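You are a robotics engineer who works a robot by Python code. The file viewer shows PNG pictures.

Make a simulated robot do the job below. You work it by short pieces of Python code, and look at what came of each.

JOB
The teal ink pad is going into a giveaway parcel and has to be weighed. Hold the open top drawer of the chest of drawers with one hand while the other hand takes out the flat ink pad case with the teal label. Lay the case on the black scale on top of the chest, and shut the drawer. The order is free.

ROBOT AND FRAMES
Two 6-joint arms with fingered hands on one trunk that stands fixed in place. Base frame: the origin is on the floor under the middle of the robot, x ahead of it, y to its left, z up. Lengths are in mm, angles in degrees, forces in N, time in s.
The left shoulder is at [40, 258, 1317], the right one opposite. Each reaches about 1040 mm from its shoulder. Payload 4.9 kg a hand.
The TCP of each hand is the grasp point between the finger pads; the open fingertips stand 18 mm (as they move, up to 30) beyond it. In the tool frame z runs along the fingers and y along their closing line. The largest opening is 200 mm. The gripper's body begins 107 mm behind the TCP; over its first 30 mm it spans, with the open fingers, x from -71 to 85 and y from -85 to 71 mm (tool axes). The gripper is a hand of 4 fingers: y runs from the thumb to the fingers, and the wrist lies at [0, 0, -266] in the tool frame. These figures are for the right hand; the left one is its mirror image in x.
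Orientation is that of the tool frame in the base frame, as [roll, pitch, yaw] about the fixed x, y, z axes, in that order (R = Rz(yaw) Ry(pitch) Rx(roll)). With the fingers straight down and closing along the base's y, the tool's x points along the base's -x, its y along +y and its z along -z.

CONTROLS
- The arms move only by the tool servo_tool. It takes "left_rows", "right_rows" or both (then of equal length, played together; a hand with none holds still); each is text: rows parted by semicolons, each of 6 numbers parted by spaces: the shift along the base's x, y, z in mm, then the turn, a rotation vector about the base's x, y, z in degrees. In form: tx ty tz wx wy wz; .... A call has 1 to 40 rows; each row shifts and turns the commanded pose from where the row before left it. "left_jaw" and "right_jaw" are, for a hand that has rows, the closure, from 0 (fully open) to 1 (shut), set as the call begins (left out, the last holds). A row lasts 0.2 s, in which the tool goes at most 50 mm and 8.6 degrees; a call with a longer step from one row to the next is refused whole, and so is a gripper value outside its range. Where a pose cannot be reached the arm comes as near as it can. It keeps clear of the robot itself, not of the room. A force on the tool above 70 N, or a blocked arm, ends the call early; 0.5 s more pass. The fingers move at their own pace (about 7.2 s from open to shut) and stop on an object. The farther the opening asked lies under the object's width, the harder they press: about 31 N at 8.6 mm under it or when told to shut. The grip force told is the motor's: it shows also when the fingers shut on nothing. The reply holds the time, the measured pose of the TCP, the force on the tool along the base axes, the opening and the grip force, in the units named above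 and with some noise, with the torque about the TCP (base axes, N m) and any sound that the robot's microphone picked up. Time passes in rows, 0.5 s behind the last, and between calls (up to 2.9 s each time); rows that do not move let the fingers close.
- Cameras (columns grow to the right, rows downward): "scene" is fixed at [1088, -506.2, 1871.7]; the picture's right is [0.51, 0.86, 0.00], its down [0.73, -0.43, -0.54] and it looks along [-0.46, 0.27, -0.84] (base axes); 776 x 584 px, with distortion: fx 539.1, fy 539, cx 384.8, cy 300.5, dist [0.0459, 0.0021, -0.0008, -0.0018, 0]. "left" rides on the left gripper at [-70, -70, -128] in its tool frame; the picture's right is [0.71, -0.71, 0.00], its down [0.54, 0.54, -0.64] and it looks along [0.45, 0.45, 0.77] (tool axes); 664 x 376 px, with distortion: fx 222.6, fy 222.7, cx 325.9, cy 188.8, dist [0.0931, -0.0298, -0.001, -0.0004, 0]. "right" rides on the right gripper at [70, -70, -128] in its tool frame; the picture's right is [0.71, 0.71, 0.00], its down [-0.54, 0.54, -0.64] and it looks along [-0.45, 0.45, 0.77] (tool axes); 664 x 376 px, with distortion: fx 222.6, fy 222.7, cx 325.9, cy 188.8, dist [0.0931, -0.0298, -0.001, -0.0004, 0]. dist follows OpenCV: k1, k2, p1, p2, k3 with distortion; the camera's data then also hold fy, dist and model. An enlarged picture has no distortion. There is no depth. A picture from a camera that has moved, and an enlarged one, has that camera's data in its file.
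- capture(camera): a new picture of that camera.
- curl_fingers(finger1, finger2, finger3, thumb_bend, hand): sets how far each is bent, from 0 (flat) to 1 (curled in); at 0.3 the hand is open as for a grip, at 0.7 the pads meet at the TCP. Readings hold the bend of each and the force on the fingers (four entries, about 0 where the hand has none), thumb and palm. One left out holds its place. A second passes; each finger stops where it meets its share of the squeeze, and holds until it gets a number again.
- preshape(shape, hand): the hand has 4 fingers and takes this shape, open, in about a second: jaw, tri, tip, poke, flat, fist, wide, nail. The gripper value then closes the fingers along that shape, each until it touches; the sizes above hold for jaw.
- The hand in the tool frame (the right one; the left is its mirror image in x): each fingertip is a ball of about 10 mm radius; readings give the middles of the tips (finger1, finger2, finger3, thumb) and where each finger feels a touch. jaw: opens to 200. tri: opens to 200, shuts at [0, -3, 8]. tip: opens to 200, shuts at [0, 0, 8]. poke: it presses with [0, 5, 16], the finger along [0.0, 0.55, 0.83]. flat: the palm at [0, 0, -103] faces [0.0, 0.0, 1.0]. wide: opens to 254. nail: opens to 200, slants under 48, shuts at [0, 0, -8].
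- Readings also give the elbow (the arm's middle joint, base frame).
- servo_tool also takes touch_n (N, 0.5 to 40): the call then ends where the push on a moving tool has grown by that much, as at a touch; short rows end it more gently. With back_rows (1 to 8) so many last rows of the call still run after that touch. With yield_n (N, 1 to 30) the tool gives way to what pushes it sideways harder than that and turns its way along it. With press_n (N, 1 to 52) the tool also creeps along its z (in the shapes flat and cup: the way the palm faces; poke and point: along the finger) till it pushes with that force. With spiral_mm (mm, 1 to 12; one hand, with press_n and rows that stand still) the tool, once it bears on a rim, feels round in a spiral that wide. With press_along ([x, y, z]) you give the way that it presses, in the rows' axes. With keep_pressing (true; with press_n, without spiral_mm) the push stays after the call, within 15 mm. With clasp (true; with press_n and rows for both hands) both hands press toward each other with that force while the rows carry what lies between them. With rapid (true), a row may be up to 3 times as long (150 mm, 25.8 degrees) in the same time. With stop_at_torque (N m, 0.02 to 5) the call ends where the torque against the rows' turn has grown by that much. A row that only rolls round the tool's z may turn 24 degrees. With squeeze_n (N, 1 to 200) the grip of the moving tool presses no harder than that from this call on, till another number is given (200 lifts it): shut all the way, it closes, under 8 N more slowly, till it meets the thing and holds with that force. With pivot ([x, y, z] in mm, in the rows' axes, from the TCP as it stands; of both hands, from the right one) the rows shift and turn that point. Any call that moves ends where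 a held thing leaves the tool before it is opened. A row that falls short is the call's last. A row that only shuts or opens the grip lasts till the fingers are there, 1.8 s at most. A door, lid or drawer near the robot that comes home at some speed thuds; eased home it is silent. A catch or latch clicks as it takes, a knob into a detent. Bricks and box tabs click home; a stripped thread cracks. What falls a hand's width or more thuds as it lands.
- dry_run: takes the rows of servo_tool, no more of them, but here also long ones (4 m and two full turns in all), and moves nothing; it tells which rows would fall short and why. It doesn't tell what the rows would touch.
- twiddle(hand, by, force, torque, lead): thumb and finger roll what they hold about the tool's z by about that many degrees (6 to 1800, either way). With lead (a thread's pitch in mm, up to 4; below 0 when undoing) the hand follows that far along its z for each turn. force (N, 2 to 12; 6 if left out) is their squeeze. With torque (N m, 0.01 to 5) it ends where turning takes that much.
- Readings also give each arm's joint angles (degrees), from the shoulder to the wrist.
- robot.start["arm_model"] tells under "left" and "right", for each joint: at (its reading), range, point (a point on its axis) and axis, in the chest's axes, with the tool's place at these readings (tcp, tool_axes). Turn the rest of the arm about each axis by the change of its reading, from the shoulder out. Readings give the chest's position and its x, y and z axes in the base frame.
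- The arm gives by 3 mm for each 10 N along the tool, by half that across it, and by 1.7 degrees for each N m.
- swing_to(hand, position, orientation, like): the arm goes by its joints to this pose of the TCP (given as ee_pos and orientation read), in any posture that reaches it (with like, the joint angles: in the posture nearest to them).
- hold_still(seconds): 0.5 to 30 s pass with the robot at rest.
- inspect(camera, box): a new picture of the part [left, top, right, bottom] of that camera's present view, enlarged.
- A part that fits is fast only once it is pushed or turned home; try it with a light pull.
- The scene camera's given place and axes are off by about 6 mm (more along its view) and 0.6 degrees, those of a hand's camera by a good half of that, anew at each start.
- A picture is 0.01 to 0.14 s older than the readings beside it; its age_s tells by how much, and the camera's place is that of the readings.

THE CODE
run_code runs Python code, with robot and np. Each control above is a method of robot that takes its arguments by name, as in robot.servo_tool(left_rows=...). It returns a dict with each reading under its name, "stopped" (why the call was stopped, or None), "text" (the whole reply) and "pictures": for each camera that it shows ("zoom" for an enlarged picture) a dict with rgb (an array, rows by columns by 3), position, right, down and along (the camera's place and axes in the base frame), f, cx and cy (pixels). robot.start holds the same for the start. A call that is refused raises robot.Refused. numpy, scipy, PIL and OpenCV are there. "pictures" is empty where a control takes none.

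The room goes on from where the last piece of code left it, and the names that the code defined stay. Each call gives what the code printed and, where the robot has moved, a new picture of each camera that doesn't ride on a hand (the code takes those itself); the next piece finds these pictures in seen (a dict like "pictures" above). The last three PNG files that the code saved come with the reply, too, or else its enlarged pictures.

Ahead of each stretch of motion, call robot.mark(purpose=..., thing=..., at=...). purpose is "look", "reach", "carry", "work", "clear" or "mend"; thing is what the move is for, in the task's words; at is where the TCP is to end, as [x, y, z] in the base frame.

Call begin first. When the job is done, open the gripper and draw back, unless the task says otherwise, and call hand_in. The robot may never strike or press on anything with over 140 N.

Request:
begin()

```text
The code runs in /workdir/runs/start0.
clock: 0.0
left_ee_pos: [443.6, 406.3, 1165.5]
left_orientation: [-180.0, 0.0, 180.0]
left_force: [0.7, 0.7, -0.3]
left_torque: [0.01, 0.02, -0.01]
left_width: 200.1
left_gripper_force: 0.1
left_shape: jaw
left_bend: [0.3, 0.3, 0.3, 0.3]
left_finger forces: [0.0, 0.0, 0.0, 0.1, 0.1, 0.0]
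left_fingertips: [[-109.7, 0.4, 7.7], [-0.3, 110.4, 8.4], [109.8, -0.4, 8.1], [-0.5, -110.0, 8.0]]
left_joint angles: [-4.1, 134.0, 0.0, 119.6, -73.8, 78.1, -89.2]
left_elbow: [91.9, 527.4, 1574.7]
right_ee_pos: [464.2, -527.1, 1165.5]
right_orientation: [180.0, 0.0, 149.0]
right_force: [0.9, -0.4, -0.8]
right_torque: [0.01, -0.02, -0.01]
right_width: 200.0
right_gripper_force: 0.0
right_shape: jaw
right_bend: [0.3, 0.3, 0.3, 0.3]
right_finger forces: [0.1, 0.0, 0.1, 0.0, 0.1, 0.0]
right_fingertips: [[109.2, -0.3, 8.4], [-0.8, 109.1, 8.1], [-109.3, -0.1, 7.7], [-0.4, -110.3, 7.8]]
right_joint angles: [-0.1, 113.0, 0.0, 106.3, -99.0, 100.7, 104.8]
right_elbow: [72.0, -601.8, 1463.9]
chest position: [-0.3, 1.8, 1317.1]
chest axes: [[1.0, 0.0, 0.0], [0.0, 1.0, 0.0], [0.0, 0.0, 1.0]]
at 0 s; pictures: scene
```

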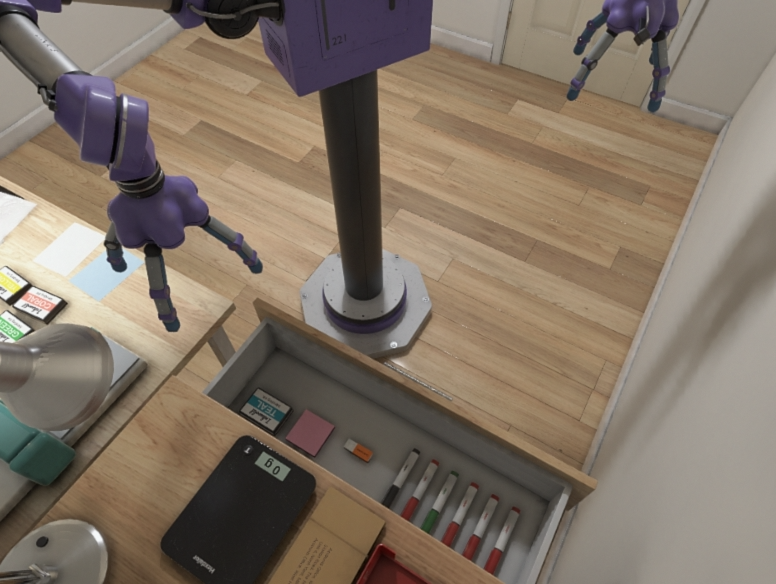

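```python
from PIL import Image
import json
print(robot.start.keys())
p=robot.start['pictures']['scene']
print({k:v for k,v in p.items() if k!='rgb'})
print(robot.start['arm_model'])
def sv(r,name,key=None,scale=1):
    ps=r['pictures']; key=key or list(ps)[0]
    im=Image.fromarray(np.asarray(ps[key]['rgb']).astype('uint8'))
    if scale!=1: im=im.resize((int(im.width*scale),int(im.height*scale)),Image.LANCZOS)
    im.save(name); return ps[key]
L0=sv(robot.capture(camera='left'),'l0.png',scale=1.5)
R0=sv(robot.capture(camera='right'),'r0.png',scale=1.5)
Z0=sv(robot.inspect(camera='scene',box=[180,290,400,480]),'z0.png')
print({k:v for k,v in Z0.items() if k!='rgb'},Z0['rgb'].shape)
print({k:v for k,v in R0.items() if k!='rgb'})
```

```text
dict_keys(['stopped', 'text', 'clock', 'left_ee_pos', 'left_orientation', 'left_force', 'left_torque', 'left_width', 'left_gripper_force', 'left_shape', 'left_bend', 'left_finger forces', 'left_fingertips', 'left_joint angles', 'left_elbow', 'right_ee_pos', 'right_orientation', 'right_force', 'right_torque', 'right_width', 'right_gripper_force', 'right_shape', 'right_bend', 'right_finger forces', 'right_fingertips', 'right_joint angles', 'right_elbow', 'chest position', 'chest axes', 'pictures', 'arm_model'])
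{'position': array([1088. , -506.2, 1871.7]), 'right': array([0.5063, 0.8623, 0.    ]), 'down': array([ 0.7267, -0.4267, -0.5384]), 'along': array([-0.4643,  0.2726, -0.8427]), 'f': 539.1, 'cx': 384.8, 'cy': 300.5, 'fy': 539.0, 'dist': array([ 0.0459,  0.0021, -0.0008, -0.0018,  0.    ]), 'model': 'radial', 'age_s': 0.088}
{'left': {'at': [-4.11, 133.98, 0.0, 119.62, -73.79, 78.1, -89.19], 'range': [[-66.0, 170.0], [-23.0, 147.0], [0.0, 0.0], [2.0, 144.0], [-164.0, 164.0], [-164.0, 164.0], [-172.0, 172.0]], 'point': [[40.0, 181.6, 0.0], [40.0, 258.1, 0.0], [45.6, 338.7, 77.5], [91.3, 526.6, 256.1], [216.1, 501.8, 223.2], [444.0, 405.6, 113.7], [444.0, 405.6, 58.7]], 'axis': [[0.0, -1.0, 0.0], [0.9974, 0.0, -0.0717], [0.0, 0.0, 0.0], [-0.0516, 0.6944, -0.7177], [-0.8424, 0.3557, 0.4047], [0.0121, 0.8659, 0.5001], [0.0, 0.0001, 1.0]], 'slides': [False, False, False, False, False, False, False], 'tcp': [444.0, 405.6, -152.0], 'tool_axes': [[-1.0, 0.0, 0.0], [0.0, 1.0, -0.0001], [0.0, -0.0001, -1.0]]}, 'right': {'at': [-0.08, 112.96, 0.0, 106.3, -99.01, 100.7, 104.82], 'range': [[-66.0, 170.0], [-23.0, 147.0], [0.0, 0.0], [2.0, 144.0], [-164.0, 164.0], [-164.0, 164.0], [-172.0, 172.0]], 'point': [[40.0, -181.7, 0.0], [40.0, -258.1, 0.0], [40.1, -361.2, 43.7], [73.0, -601.7, 145.5], [204.4, -597.8, 143.7], [464.0, -527.9, 113.7], [464.0, -527.9, 58.7]], 'axis': [[0.0, -1.0, 0.0], [-1.0, 0.0, 0.0014], [0.0, 0.0, 0.0], [0.0013, 0.3901, 0.9208], [0.9597, 0.2584, -0.1108], [0.2394, 0.8322, -0.5002], [0.0001, -0.0001, -1.0]], 'slides': [False, False, False, False, False, False, False], 'tcp': [464.0, -527.9, -152.0], 'tool_axes': [[-0.8584, 0.5129, -0.0001], [0.5129, 0.8584, 0.0], [0.0001, -0.0001, -1.0]]}}
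{'position': array([1088. , -506.2, 1871.7]), 'right': array([0.5063, 0.8623, 0.    ]), 'down': array([ 0.7267, -0.4267, -0.5384]), 'along': array([-0.4643,  0.2726, -0.8427]), 'f': 1662.2, 'cx': 677.5, 'cy': 32.2, 'age_s': 0.088} (584, 776, 3)
{'position': array([ 368.8, -552.8, 1293. ]), 'right': array([-0.244 ,  0.9698, -0.0018]), 'down': array([0.7425, 0.1881, 0.6429]), 'along': array([ 0.6238,  0.1555, -0.766 ]), 'f': 222.6, 'cx': 325.9, 'cy': 188.8, 'fy': 222.7, 'dist': array([ 0.0931, -0.0298, -0.001 , -0.0004,  0.    ]), 'model': 'radial', 'age_s': 0.025}
at 0 s; pictures: l0.png, r0.png, z0.png
```

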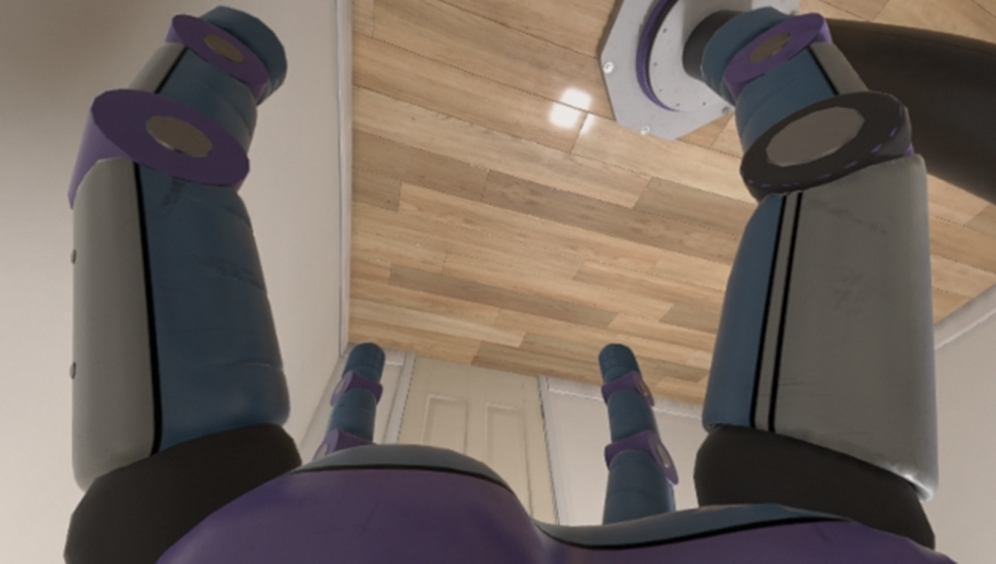

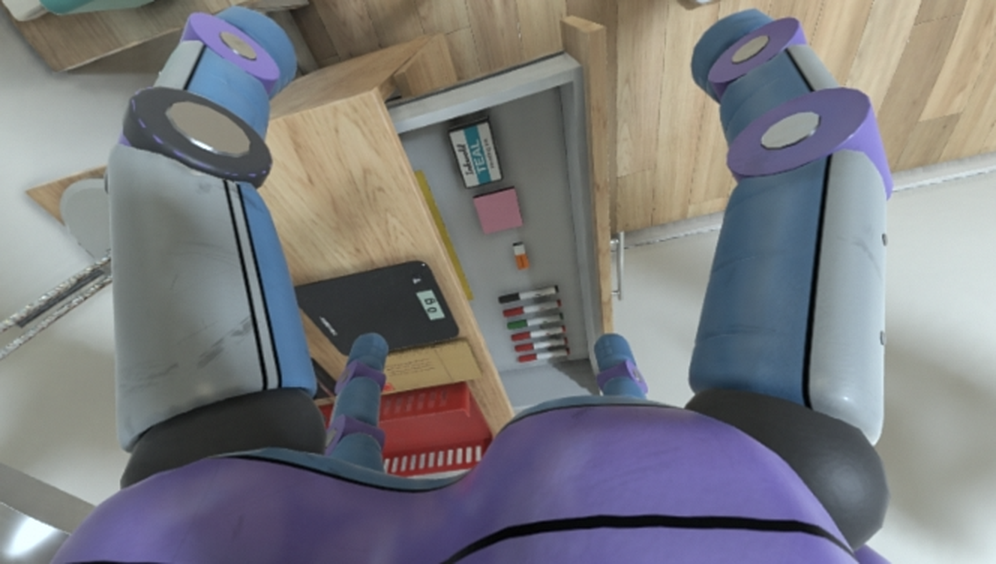

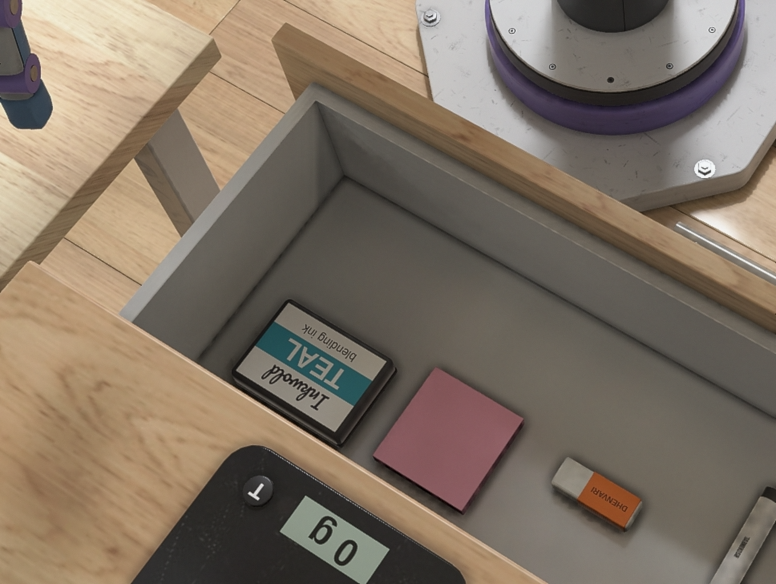

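```python
import cv2
def ray(p,u,v):
    if 'dist' in p and p['dist'] is not None:
        K=np.array([[p['f'],0,p['cx']],[0,p.get('fy',p['f']),p['cy']],[0,0,1]])
        x,y=cv2.undistortPoints(np.array([[[u,v]]],float),K,np.array(p['dist']))[0,0]
    else:
        x=(u-p['cx'])/p['f'];y=(v-p['cy'])/p['f']
    d=np.array(p['along'])+x*np.array(p['right'])+y*np.array(p['down'])
    return np.array(p['position'],float),d/np.linalg.norm(d)
def onz(p,u,v,z):
    o,d=ray(p,u,v); return o+d*(z-o[2])/d[2]
def tri(*obs):
    A=np.zeros((3,3));b=np.zeros(3);rs=[]
    for p,u,v in obs:
        o,d=ray(p,u,v);M=np.eye(3)-np.outer(d,d);A+=M;b+=M@o;rs.append((o,M))
    X=np.linalg.solve(A,b)
    return X.round(1),[round(float(np.linalg.norm(M@(X-o))),1) for o,M in rs]
def proj(p,X):
    d=np.array(X,float)-p['position'];z=d@p['along'];x=d@p['right']/z;y=d@p['down']/z
    if 'dist' in p:
        k1,k2,p1,p2,k3=p['dist'];r2=x*x+y*y;s=1+k1*r2+k2*r2*r2
        x,y=x*s+2*p1*x*y+p2*(r2+2*x*x),y*s+p1*(r2+2*y*y)+2*p2*x*y
    return np.array([p['f']*x+p['cx'],p['f']*y+p['cy']])
ZR1=sv(robot.inspect(camera='right',box=[230,0,430,150]),'zr1.png')
ZR2=sv(robot.inspect(camera='right',box=[270,120,450,270]),'zr2.png')
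Z1=sv(robot.inspect(camera='scene',box=[360,340,620,584]),'z1.png')
print(ZR1['rgb'].shape,ZR2['rgb'].shape)
```

```text
(377, 664, 3) (377, 664, 3)
at 0 s; pictures: zr1.png, zr2.png, z1.png
```

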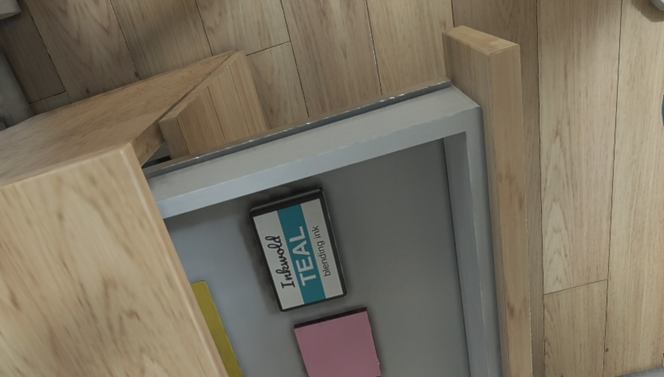

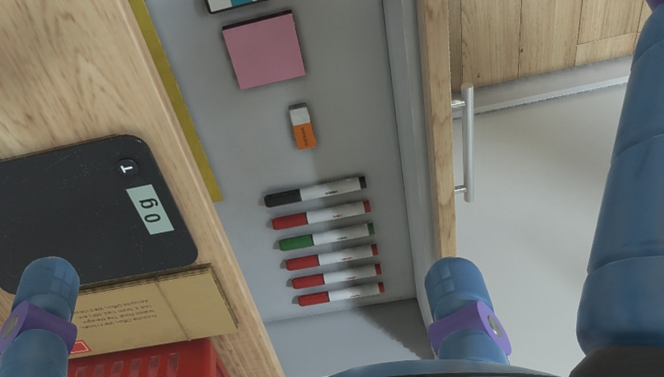

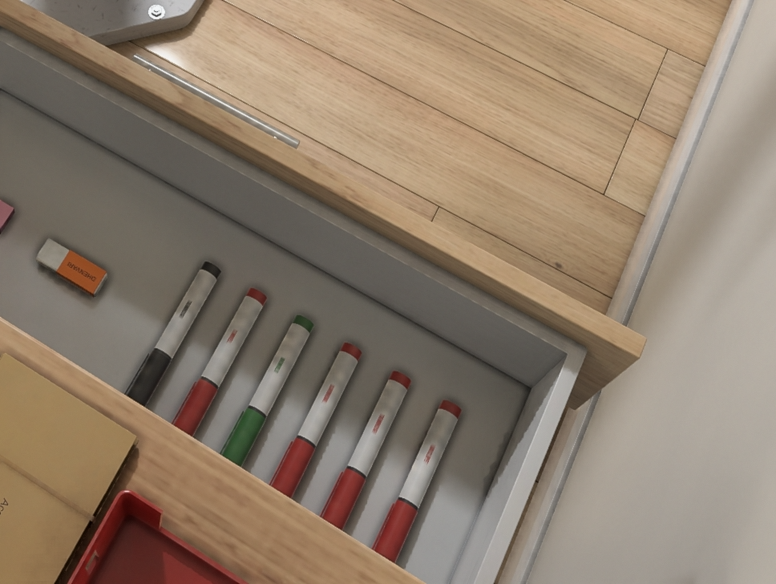

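```python
S0=robot.start['pictures']['scene']
pts={
'label a':((Z0,290,303),(ZR1,320,199)),
'label b':((Z0,385,360),(ZR1,343,294)),
'label c':((Z0,335,432),(ZR1,281,309)),
'label d':((Z0,238,372),(ZR1,253,218)),
'pink a':((Z0,437,367),(ZR1,366,311)),
'pink d':((Z0,374,455),(ZR1,295,328)),
'pink b':((Z0,523,420),(ZR2,305,74)),
'pink c':((Z0,462,510),(ZR2,240,87)),
'chest corner':((Z0,30,262),(ZR1,130,144)),
'front outer corner':((Z0,287,23),(ZR1,519,44)),
'front inner corner':((Z0,273,40),(ZR1,489,55)),
'box inner corner':((Z0,317,101),(ZR1,466,131)),
'box floor corner':((Z0,344,176),(ZR1,443,139)),
'handle a':((Z1,135,58),(ZR2,467,86)),
'handle b':((Z1,298,145),(ZR2,470,201)),
'T':((Z0,258,490),(ZR2,128,167)),
'disp a':((Z0,307,497),(ZR2,152,184)),
'disp b':((Z0,389,548),(ZR2,174,229)),
'disp d':((Z0,281,531),(ZR2,126,190)),
'black pen':((Z1,212,266),(ZR2,364,183)),
'red pen':((Z1,451,405),(ZR2,382,287)),
'env':((Z1,136,436),(ZR2,238,330)),
}
for k,v in pts.items(): print(k,tri(*v))
ZC=sv(robot.inspect(camera='scene',box=[205,360,335,458]),'zc.png')
ZRC=sv(robot.inspect(camera='right',box=[265,68,375,132]),'zrc.png')
ZS=sv(robot.inspect(camera='scene',box=[130,420,350,584]),'zs.png')
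```

```text
label a (array([ 515.3, -510.9,  721.8]), [7.3, 7.3])
label b (array([ 594. , -468.4,  726.4]), [6.6, 6.6])
label c (array([ 624.6, -523.4,  726.5]), [8.1, 8.1])
label d (array([ 546.1, -565.8,  723.5]), [8.2, 8.2])
pink a (array([ 611.9, -437.7,  710.8]), [7.1, 7.1])
pink d (array([ 648.3, -505.3,  711.9]), [7.0, 7.0])
pink b (array([ 679.6, -401. ,  710.8]), [6.2, 6.2])
pink c (array([ 715.4, -469.3,  711.1]), [7.6, 7.6])
chest corner (array([ 475.2, -645.3,  872.3]), [5.9, 5.9])
front outer corner (array([ 366.9, -421.9,  837.5]), [5.1, 5.1])
front inner corner (array([ 376.6, -437.5,  839.2]), [5.7, 5.7])
box inner corner (array([ 422.4, -428.1,  810.4]), [5.4, 5.4])
box floor corner (array([ 442.5, -427.8,  729.3]), [2.2, 2.2])
handle a (array([ 624.7, -237.7,  758.6]), [5.1, 5.1])
handle b (array([ 775.5, -155.7,  764. ]), [4.4, 4.4])
T (array([ 705.1, -573.3,  904. ]), [6.0, 6.0])
disp a (array([ 722.6, -550.1,  900.9]), [5.8, 5.8])
disp b (array([ 774.7, -521.1,  902.2]), [5.8, 5.8])
disp d (array([ 733.9, -571.7,  903.1]), [6.5, 6.5])
black pen (array([ 817.9, -273. ,  715.5]), [6.3, 6.3])
red pen (array([1020. , -161.9,  714.3]), [6.3, 6.3])
env (array([ 934.1, -419.3,  895.2]), [4.8, 4.8])
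at 0 s; pictures: zc.png, zrc.png, zs.png
```

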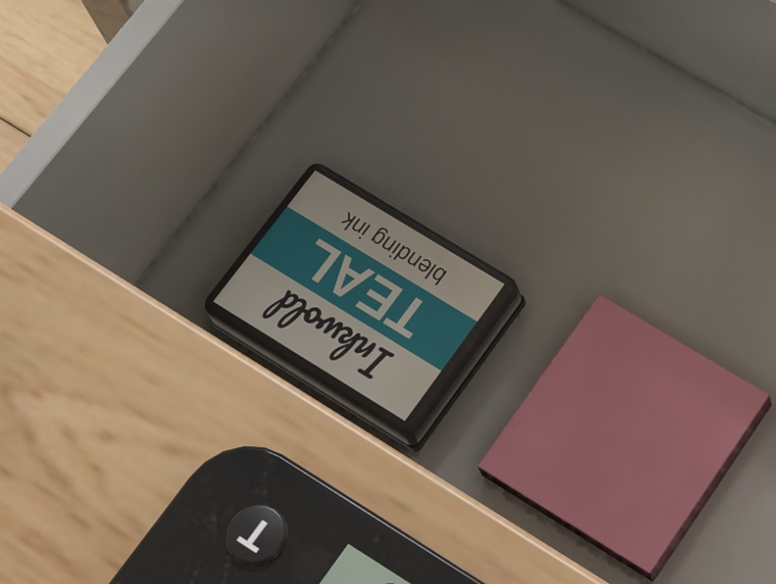

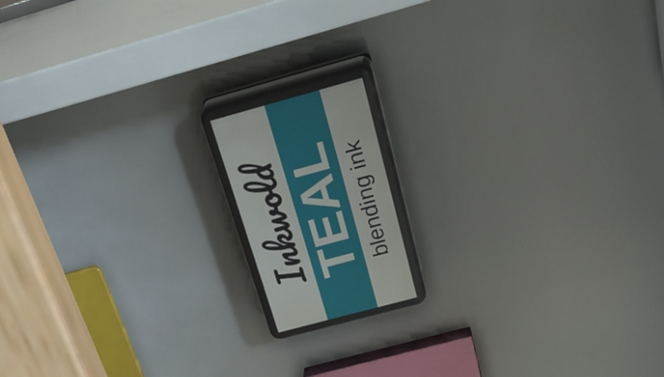

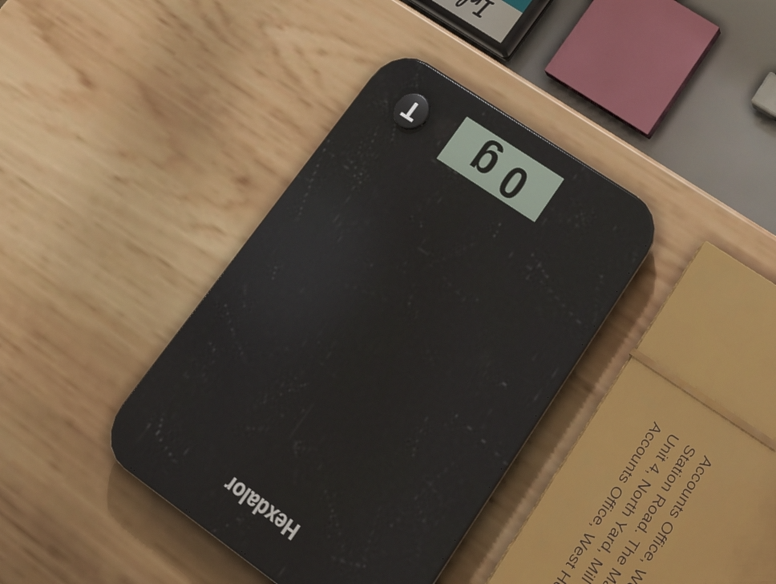

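```python
for nm,(u,v) in {'s1':(400,45),'s2':(670,210),'s3':(95,445)}.items(): print(nm,onz(ZS,u,v,900).round(0))
print('lamp base',onz(S0,52,570,890))
print('wall',onz(S0,715,140,0),onz(S0,580,470,0))
ZH=sv(robot.inspect(camera='scene',box=[70,150,300,340]),'zh.png')
ZHL=sv(robot.inspect(camera='scene',box=[540,0,710,128]),'zhl.png')
ZL=sv(robot.inspect(camera='scene',box=[0,300,260,584]),'zl.png')
```

```text
s1 [ 669. -559.  900.]
s2 [ 815. -477.  900.]
s3 [ 775. -755.  900.]
lamp base [ 719.93346763 -907.12685822  890.        ]
wall [  73.25351321 1994.4545032     0.        ] [984.89867519 326.03622923   0.        ]
at 0 s; pictures: zh.png, zhl.png, zl.png
```

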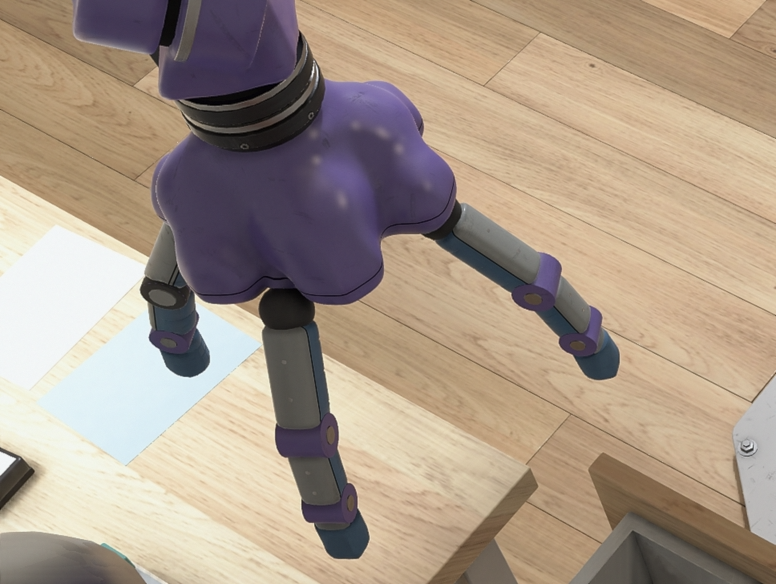

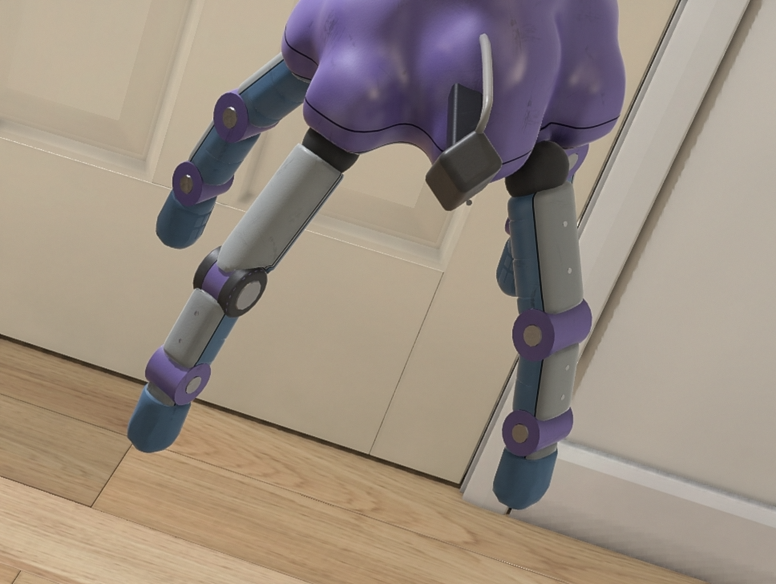

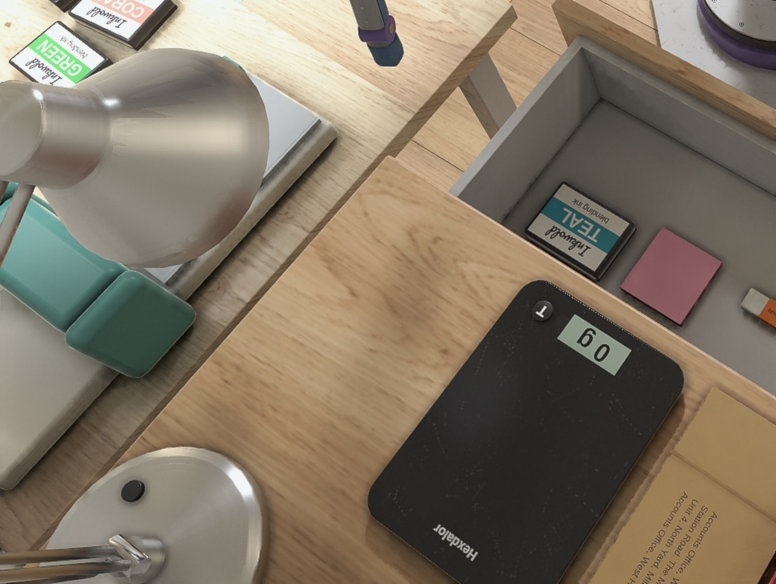

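```python
from scipy.spatial.transform import Rotation as Rot
from scipy.optimize import least_squares
st=robot.start
def Rm(r,h): return Rot.from_euler('xyz',r[h+'_orientation'],degrees=True).as_matrix()
def Pm(r,h): return np.array(r[h+'_ee_pos'],float)
known=[]
for h,Z,lst in (('right',ZH,[((0,110,8),(599,358)),((-110,0,8),(344,535)),((0,-110,8),(186,355))]),('left',ZHL,[((110,0,8),(179,225)),((0,-110,8),(154,426)),((-110,0,8),(522,482))])):
    for t,px in lst:
        X=Pm(st,h)+Rm(st,h)@np.array(t);print(h,t,proj(Z,X).round(1),px,Z['f']);known.append((Z,X,px))
for z in (0,20,40,60,100,600,1000): print(z,proj(S0,[0,0,z]).round(1))
for t in ((110,0,8),(0,110,8),(-110,0,8),(0,-110,8)): print(t,(proj(R0,Pm(st,'right')+Rm(st,'right')@np.array(t))*1.5).round(1))
ang=np.radians(28.8)
U=np.array([np.cos(ang),np.sin(ang),0]);N=np.array([-np.sin(ang),np.cos(ang),0]);ZZ=np.array([0,0,1.])
def W(u,n,z): return u*U+n*N+z*ZZ
def C(X): X=np.array(X,float);return np.array([X@U,X@N,X[2]]).round(1)
def rv(ax,deg): return Rot.from_rotvec(np.array(ax,float)*np.radians(deg)).as_matrix()
def row(p0,R0_,p1,R1_):
    w=Rot.from_matrix(R1_@R0_.T).as_rotvec(degrees=True)
    return ' '.join('%.3f'%x for x in list(p1-p0)+list(w))
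def Rright(tilt,yaw=0): return rv(ZZ,yaw)@rv(U,-tilt)@np.column_stack([N,U,-ZZ])
def Rleft(down): return rv(U,-(90-down))@np.column_stack([-U,N,-ZZ])
print(Rright(20)[:,2],Rleft(28)[:,2])
def dry(h,poses,r=None):
    r=r or st;p,R=Pm(r,h),Rm(r,h);rows=[]
    for q,Q in poses: rows.append(row(p,R,q,Q));p,R=q,Q
    return robot.dry_run(**{h+'_rows':';'.join(rows)})['text']
H=W(518,-510,762)
for d in (20,28,35):
    print(d,dry('left',[(H-110*Rleft(d)[:,2],Rleft(d)),(H-7*Rleft(d)[:,2],Rleft(d))]))
G=W(250,-722,732)
for t,y in ((20,0),(20,20),(20,35),(24,10),(24,25)):
    Rg=Rright(t)
    print(t,y,dry('right',[(G-230*Rg[:,2],Rg),(G,Rg),(G-250*Rg[:,2],Rg),(np.array([790,-613,975.]),Rright(t,y)),(np.array([790,-613,928.]),Rright(t,y))]))
```

```text
right (0, 110, 8) [573.9 350.9] (599, 358) 1663.7
right (-110, 0, 8) [320.4 527.8] (344, 535) 1663.7
right (0, -110, 8) [161.5 347.6] (186, 355) 1663.7
left (110, 0, 8) [136.2 216.9] (179, 225) 2494.4
left (0, -110, 8) [109.9 416.4] (154, 426) 2494.4
left (-110, 0, 8) [467.3 473.1] (522, 482) 2494.4
0 [357.  300.8]
20 [356.8 298.1]
40 [356.6 295.5]
60 [356.4 292.7]
100 [355.9 287.2]
600 [348.7 199. ]
1000 [339.5  88.4]
(110, 0, 8) [729.   69.8]
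(0, 110, 8) [612.9 358.6]
(-110, 0, 8) [370.2 357.9]
(0, -110, 8) [261.   68.7]
[ 0.16476946 -0.29971454 -0.93969262] [ 0.42536325 -0.77373287 -0.46947156]
20 left hand would fall short: row 1, 2 (row 1: joint 2 at its end (1 is at the shoulder); short by 534.0 mm and 60.0 degrees; no clear posture reaches the last pose from here)
left fingertips at the last pose, as now bent (base frame): [[797.0, -146.0, 761.0], [682.0, -166.0, 658.0], [604.0, -252.0, 761.0], [719.0, -232.0, 864.0]]
28 left hand would fall short: row 1, 2 (row 1: joint 2 at its end (1 is at the shoulder); short by 554.0 mm and 56.0 degrees; no clear posture reaches the last pose from here)
left fingertips at the last pose, as now bent (base frame): [[797.0, -146.0, 761.0], [676.0, -154.0, 664.0], [604.0, -252.0, 761.0], [725.0, -244.0, 858.0]]
35 left hand would fall short: row 1, 2 (row 1: joint 2 at its end (1 is at the shoulder); short by 568.0 mm and 52.0 degrees; no clear posture reaches the last pose from here)
left fingertips at the last pose, as now bent (base frame): [[797.0, -146.0, 761.0], [670.0, -143.0, 671.0], [604.0, -252.0, 761.0], [731.0, -254.0, 851.0]]
20 0 right hand would fall short: row 1, 2, 3, 4, 5 (row 1: joint 6 at its end (1 is at the shoulder); short by 60.0 mm and 9.0 degrees; another posture of the arm reaches the last pose)
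right fingertips at the last pose, as now bent (base frame): [[742.0, -527.0, 883.0], [887.0, -563.0, 920.0], [841.0, -706.0, 957.0], [695.0, -669.0, 920.0]]
20 20 right hand would fall short: row 1, 2, 3, 4, 5 (row 1: joint 6 at its end (1 is at the shoulder); short by 60.0 mm and 9.0 degrees; another posture of the arm reaches the last pose)
right fingertips at the last pose, as now bent (base frame): [[715.0, -548.0, 883.0], [863.0, -533.0, 920.0], [869.0, -683.0, 957.0], [720.0, -699.0, 920.0]]
20 35 right hand would fall short: row 1, 2, 3, 4, 5 (row 1: joint 6 at its end (1 is at the shoulder); short by 60.0 mm and 9.0 degrees; another posture of the arm reaches the last pose)
right fingertips at the last pose, as now bent (base frame): [[700.0, -570.0, 883.0], [840.0, -517.0, 920.0], [884.0, -660.0, 957.0], [744.0, -714.0, 920.0]]
24 10 right hand would fall short: row 1, 2, 3, 4, 5 (row 1: joint 6 at its end (1 is at the shoulder); short by 81.0 mm and 12.0 degrees; another posture of the arm reaches the last pose)
right fingertips at the last pose, as now bent (base frame): [[729.0, -539.0, 876.0], [877.0, -548.0, 920.0], [854.0, -694.0, 964.0], [706.0, -686.0, 920.0]]
24 25 right hand would fall short: row 1, 2, 3, 4, 5 (row 1: joint 6 at its end (1 is at the shoulder); short by 81.0 mm and 12.0 degrees; another posture of the arm reaches the last pose)
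right fingertips at the last pose, as now bent (base frame): [[712.0, -557.0, 876.0], [857.0, -528.0, 920.0], [873.0, -674.0, 964.0], [728.0, -705.0, 920.0]]
at 0 s; pictures: scene
```

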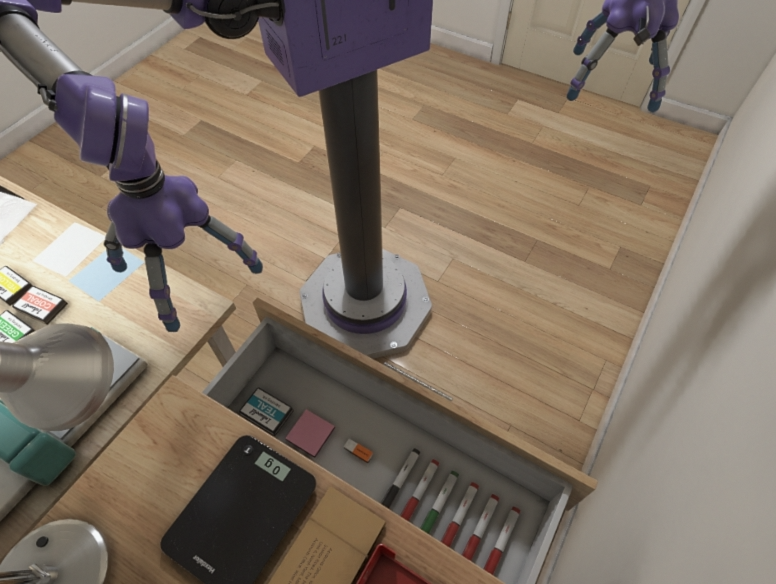

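```python
AM=st['arm_model'];CH=np.array([0,0.8,1317.3])
def fk(h,q,full=False):
    m=AM[h];R=np.eye(3);t=np.zeros(3);pts=[]
    for i in range(7):
        p=np.array(m['point'][i]);a=np.array(m['axis'][i],float)
        pts.append(R@p+t+CH)
        if not a.any(): continue
        a=a/np.linalg.norm(a);th=np.radians(q[i]-m['at'][i])
        K=np.array([[0,-a[2],a[1]],[a[2],0,-a[0]],[-a[1],a[0],0]]);Ri=np.eye(3)+np.sin(th)*K+(1-np.cos(th))*K@K
        t=t+R@(p-Ri@p);R=R@Ri
    P=R@np.array(m['tcp'])+t+CH;Q=R@np.array(m['tool_axes']).T
    return (P,Q,pts) if full else (P,Q)
IDX=[0,1,3,4,5,6]
def ik(h,P,Q,q0):
    rg=np.array(AM[h]['range'])[IDX]
    def f(x):
        q=np.zeros(7);q[IDX]=x;p,R=fk(h,q)
        return np.r_[p-P,250*Rot.from_matrix(R@Q.T).as_rotvec()]
    x0=np.clip(np.array(q0,float)[IDX],rg[:,0]+.01,rg[:,1]-.01)
    s=least_squares(f,x0,bounds=(rg[:,0],rg[:,1]),max_nfev=60)
    q=np.zeros(7);q[IDX]=s.x;return q,np.linalg.norm(s.fun)
def ikall(h,P,Q,n=14):
    rg=np.array(AM[h]['range']);rng=np.random.default_rng(0);out=[]
    for i in range(n):
        q,e=ik(h,P,Q,rng.uniform(rg[:,0],rg[:,1]))
        if e<0.5 and not any(np.abs(q-o).max()<2 for o in out): out.append(q)
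    return [o.round(0) for o in out]
np.set_printoptions(suppress=True,linewidth=160)
for h in('left','right'):
    print(fk(h,np.zeros(7),True))
print('grasp',ikall('right',G,Rright(20)))
print('grasp0',ikall('right',G,Rright(0)))
print('pre',ikall('right',G-230*Rright(20)[:,2],Rright(20)))
print('place',ikall('right',np.array([790,-613,928.]),Rright(20,20)))
print('left',ikall('left',H,Rleft(28)))
# calibration
def adj(p,x):
    q=dict(p);R=Rot.from_rotvec(np.radians(x[3:6])).as_matrix()
    q['position']=np.array(p['position'])+x[:3]
    for k in('right','down','along'): q[k]=R@np.array(p[k])
    return q
def tri0(obs):
    A=np.zeros((3,3));b=np.zeros(3)
    for p,u,v in obs:
        o,d=ray(p,u,v);M=np.eye(3)-np.outer(d,d);A+=M;b+=M@o
    return np.linalg.solve(A,b)
use=[k for k in pts if k not in('box floor corner',)]
def res(x):
    r=list(x[:3]/5)+list(x[3:6]/.5)+list(x[6:9]/3)+list(x[9:]/.3)
    for Z,X,px in known: r+=list((proj(adj(Z,x[:6]),X)-px)/Z['f']/0.0015)
    for k in use:
        a,b=pts[k];ob=[(adj(a[0],x[:6]),a[1],a[2]),(adj(b[0],x[6:]),b[1],b[2])];X=tri0(ob)
        for p,u,v in ob: r+=list((proj(p,X)-(u,v))/p['f']/0.0015)
    return np.array(r)
s=least_squares(res,np.zeros(12),diff_step=None,x_scale=1,jac='3-point');xc=s.x;print(xc.round(2),s.cost)
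for k in pts:
    a,b=pts[k];X,e=tri((adj(a[0],xc[:6]),a[1],a[2]),(adj(b[0],xc[6:]),b[1],b[2]));print(k,X,C(X),e)
```

```text
(array([ 40.12369192, 258.94253101, 280.65987455]), array([[ 0.00012318,  0.99999999,  0.00013553],
       [ 0.99999999, -0.00012318, -0.00000175],
       [-0.00000173,  0.00013553, -1.        ]]), [array([  40. ,  182.4, 1317.3]), array([  40. ,  258.9, 1317.3]), array([  40.02528445,  258.843795  , 1205.3448027 ]), array([ 72.7937556 , 258.90918373, 944.15697178]), array([ 40.02211906, 258.95983919, 816.88361529]), array([ 40.06653379, 258.94849758, 546.3598679 ]), array([ 40.07406517, 258.94290196, 491.35986871])])
(array([  39.99267771, -257.30482534,  280.62489442]), array([[-0.00010877,  0.99995848,  0.00001867],
       [ 0.99995848,  0.00010877,  0.00003867],
       [ 0.00007579,  0.00005323, -1.00000001]]), [array([  40. , -180.9, 1317.3]), array([  40. , -257.3, 1317.3]), array([  40.03840164, -257.31994832, 1205.32094782]), array([  72.79487387, -257.28114773,  944.1449305 ]), array([  39.96587265, -257.31646641,  816.83952829]), array([  39.97363363, -257.34022882,  546.32489029]), array([  39.98146652, -257.34186775,  491.32489087])])
grasp [array([  9.,  23.,   0.,  85., 155., 101., 118.]), array([   9.,   23.,    0.,   85.,   37., -101.,    1.])]
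grasp0 [array([  19.,   28.,    0.,   71.,   63., -112.,   -1.])]
pre [array([  13.,   26.,    0.,  114.,   79., -159.,   42.])]
place [array([ 59.,  24.,   0.,  34., 158.,  92.,  84.]), array([ 59.,  24.,   0.,  34.,  32., -92., -41.])]
left [array([  28.,  -22.,    0.,   44., -147.,   51.,  -97.])]
[-6.04 -0.4  -3.22 -0.3   0.37  0.5  -1.41 -1.24  1.86  0.38  0.14  0.37] 12.204102083251698
label a [ 509.1 -515.4  737.8] [ 197.8 -696.9  737.8] [0.3, 0.3]
label b [ 586.1 -473.1  741.6] [ 285.7 -696.9  741.6] [0.1, 0.1]
label c [ 616.5 -526.7  740. ] [ 286.5 -758.6  740. ] [1.2, 1.2]
label d [ 539.7 -569.   737.4] [ 198.8 -758.6  737.4] [1.0, 1.0]
pink a [ 603.3 -442.8  726.5] [ 315.4 -678.7  726.5] [0.5, 0.5]
pink d [ 639.7 -508.8  725.7] [ 315.5 -754.   725.7] [0.1, 0.1]
pink b [ 669.6 -406.2  725.8] [ 391.1 -678.5  725.8] [0.2, 0.2]
pink c [ 705.4 -472.9  724.4] [ 390.3 -754.2  724.4] [0.9, 0.9]
chest corner [ 470.8 -648.2  882.1] [ 100.3 -794.8  882.1] [1.1, 1.1]
front outer corner [ 365.1 -430.5  858. ] [ 112.5 -553.1  858. ] [0.2, 0.2]
front inner corner [ 374.4 -445.4  858.9] [ 113.5 -570.7  858.9] [0.2, 0.2]
box inner corner [ 418.4 -435.7  829.2] [ 156.7 -583.4  829.2] [0.3, 0.3]
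box floor corner [ 437.8 -435.1  749.7] [ 174.  -592.2  749.7] [4.0, 4.0]
handle a [ 614.5 -247.3  775.2] [ 419.4 -512.7  775.2] [0.2, 0.2]
handle b [ 762.1 -165.1  778.7] [ 588.3 -511.8  778.7] [0.8, 0.8]
T [ 697.  -575.5  912.1] [ 333.5 -840.1  912.1] [0.0, 0.0]
disp a [ 714.  -552.4  909.2] [ 359.6 -828.   909.2] [0.1, 0.1]
disp b [ 765.3 -523.4  910.3] [ 418.5 -827.3  910.3] [0.0, 0.0]
disp d [ 725.5 -573.7  910.9] [ 359.4 -852.2  910.9] [0.5, 0.5]
black pen [ 804.7 -279.4  729.7] [ 570.6 -632.5  729.7] [0.4, 0.4]
red pen [1003.  -168.5  727.4] [ 797.8 -630.9  727.4] [0.5, 0.5]
env [ 921.8 -421.9  902.9] [ 604.5 -813.8  902.9] [0.5, 0.5]
at 0 s; pictures: none, as the robot has not moved
```

```python
def Rleft(down,yaw=0): return rv(ZZ,yaw)@rv(U,-(90-down))@np.column_stack([-U,N,-ZZ])
qL0=np.array(st['left_joint angles']);qR0=np.array(st['right_joint angles'])
for u in (470,504,535):
  for d in (15,22,30):
    for y in (0,-10,-20):
        Q=Rleft(d,y);P=W(u,-512,775)-7*Q[:,2]
        q,e=ik('left',P,Q,[28,-20,0,44,-147,51,-97])
        t=dry('left',[(P,Q)]).split('\n')[0]
        print(u,d,y,q.round(0),round(e,1),t.split(';')[-1][:110])
```

```text
470 15 0 [  18.  -23.    0.   50. -129.   52. -115.] 0.0  no clear posture reaches the last pose from here)
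470 15 -10 [  27.  -19.    0.   39. -128.   62. -122.] 0.0  no clear posture reaches the last pose from here)
470 15 -20 [  46.  -17.    0.   10. -120.   68. -138.] 3.3  no clear posture reaches the last pose from here)
470 22 0 [  19.  -23.    0.   53. -141.   54. -105.] 10.3  no clear posture reaches the last pose from here)
470 22 -10 [  25.  -21.    0.   46. -142.   62. -111.] 0.0  no clear posture reaches the last pose from here)
470 22 -20 [  38.  -18.    0.   28. -138.   69. -122.] 0.0  no clear posture reaches the last pose from here)
470 30 0 [  22.  -23.    0.   52. -153.   58.  -97.] 25.1  no clear posture reaches the last pose from here)
470 30 -10 [  25.  -23.    0.   50. -157.   65. -101.] 2.3  no clear posture reaches the last pose from here)
470 30 -20 [  35.  -20.    0.   37. -153.   71. -111.] 0.0  no clear posture reaches the last pose from here)
504 15 0 [  24.  -20.    0.   43. -124.   51. -117.] 0.0  no clear posture reaches the last pose from here)
504 15 -10 [  36.  -17.    0.   26. -121.   61. -128.] 0.0  no clear posture reaches the last pose from here)
504 15 -20 [  47.  -15.    0.   10. -120.   67. -136.] 16.7  no clear posture reaches the last pose from here)
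504 22 0 [  23.  -22.    0.   49. -141.   52. -103.] 0.0  no clear posture reaches the last pose from here)
504 22 -10 [  32.  -18.    0.   37. -136.   61. -114.] 0.0  no clear posture reaches the last pose from here)
504 22 -20 [  49.  -16.    0.   10. -128.   65. -129.] 6.3  no clear posture reaches the last pose from here)
504 30 0 [  24.  -23.    0.   52. -156.   56.  -93.] 5.6  no clear posture reaches the last pose from here)
504 30 -10 [  31.  -21.    0.   43. -152.   63. -102.] 0.0  no clear posture reaches the last pose from here)
504 30 -20 [  45.  -18.    0.   21. -144.   66. -116.] 0.0  no clear posture reaches the last pose from here)
535 15 0 [  31.  -18.    0.   34. -118.   51. -121.] 0.0  no clear posture reaches the last pose from here)
535 15 -10 [  46.  -15.    0.   10. -112.   59. -136.] 6.4  no clear posture reaches the last pose from here)
535 15 -20 [  48.  -14.    0.   10. -120.   66. -135.] 29.6  no clear posture reaches the last pose from here)
535 22 0 [  29.  -19.    0.   42. -135.   51. -105.] 0.0  no clear posture reaches the last pose from here)
535 22 -10 [  41.  -16.    0.   23. -128.   59. -119.] 0.0  another posture of the arm reaches the last pose)
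535 22 -20 [  50.  -15.    0.   10. -128.   64. -128.] 19.4  no clear posture reaches the last pose from here)
535 30 0 [  29.  -21.    0.   46. -153.   54.  -92.] 0.0  no clear posture reaches the last pose from here)
535 30 -10 [  38.  -18.    0.   33. -146.   60. -105.] 0.0  no clear posture reaches the last pose from here)
535 30 -20 [  52.  -16.    0.   10. -138.   63. -120.] 10.7  no clear posture reaches the last pose from here)
at 0 s; pictures: scene
```

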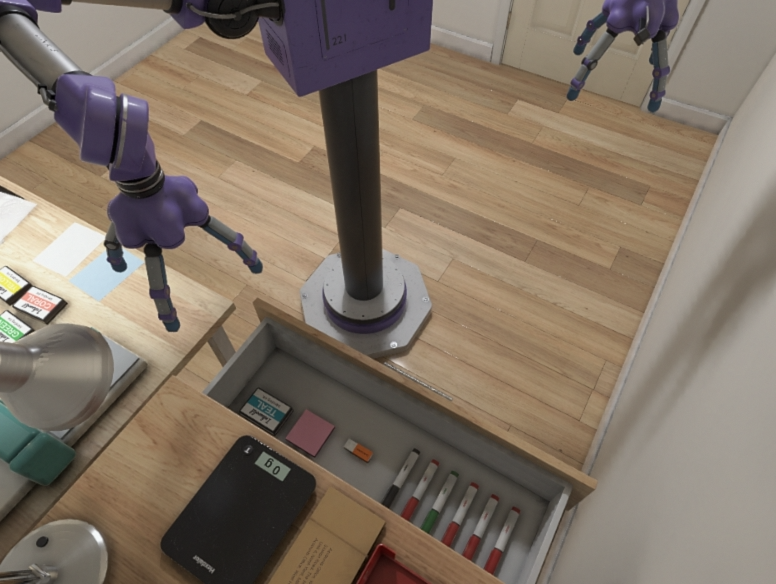

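```python
def clear(h,P,Q,r=None):
    t=dry(h,[(P,Q)],r).split('\n')[0]
    return ('another posture of the arm reaches' in t) or ('fall short' not in t)
for q1 in (15,25,32,38,45):
    o=[]
    for q2 in (-12,-14,-15,-16,-17,-18,-19):
        P,Q=fk('left',[q1,q2,0,35,-125,55,-118]);o.append((q2,clear('left',P,Q)))
    print(q1,o)
```

```text
15 [(-12, False), (-14, False), (-15, False), (-16, False), (-17, False), (-18, False), (-19, False)]
25 [(-12, False), (-14, False), (-15, False), (-16, False), (-17, False), (-18, False), (-19, False)]
32 [(-12, True), (-14, False), (-15, False), (-16, False), (-17, False), (-18, False), (-19, False)]
38 [(-12, True), (-14, True), (-15, True), (-16, False), (-17, False), (-18, False), (-19, False)]
45 [(-12, True), (-14, True), (-15, True), (-16, True), (-17, True), (-18, False), (-19, False)]
at 0 s; pictures: scene
```

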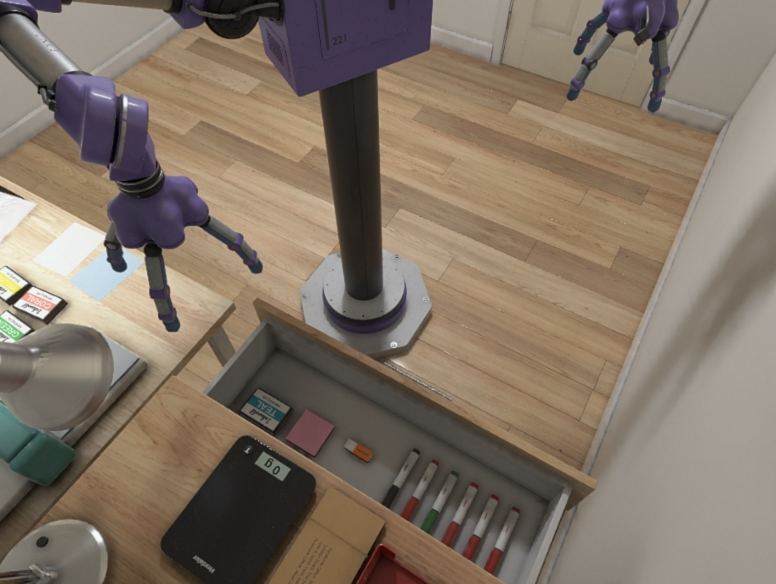

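```python
ZRL=sv(robot.inspect(camera='right',box=[0,150,220,376]),'zrl.png',scale=1.5)
ZL2=sv(robot.inspect(camera='scene',box=[0,0,330,260]),'zl2.png')
print(ZL['f'])
o,d=ray(adj(ZL,xc[:6]),165,160)
for z in (1100,1150,1200,1250,1300,1350):
    X=o+d*(z-o[2])/d[2];dep=(X-o)@ZL['along'];print(z,X.round(0),C(X),'dia',round(220/ZL['f']*dep),proj(R0,X).round(0))
for px in((0,337),(25,345),(46,358)): print(ray(adj(R0,xc[6:]),*px))
```

```text
1123.5
1100 [ 524. -764. 1100.] [  91.4 -922.1 1100. ] dia 164 [ 53. 134.]
1150 [ 561. -747. 1150.] [ 131.3 -924.9 1150. ] dia 153 [ 44. 205.]
1200 [ 597. -731. 1200.] [ 171.2 -927.7 1200. ] dia 142 [ 33. 286.]
1250 [ 633. -714. 1250.] [ 211.  -930.5 1250. ] dia 132 [ 25. 377.]
1300 [ 669. -697. 1300.] [ 250.9 -933.3 1300. ] dia 121 [ 36. 461.]
1350 [ 706. -680. 1350.] [ 290.7 -936.1 1350. ] dia 110 [113. 459.]
(array([ 367.39057955, -554.03964694, 1294.85824771]), array([ 0.78882612, -0.58068346, -0.20139531]))
(array([ 367.39057955, -554.03964694, 1294.85824771]), array([ 0.81889138, -0.53797627, -0.19999609]))
(array([ 367.39057955, -554.03964694, 1294.85824771]), array([ 0.84967625, -0.49370566, -0.18521607]))
at 0 s; pictures: zrl.png, zl2.png
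```

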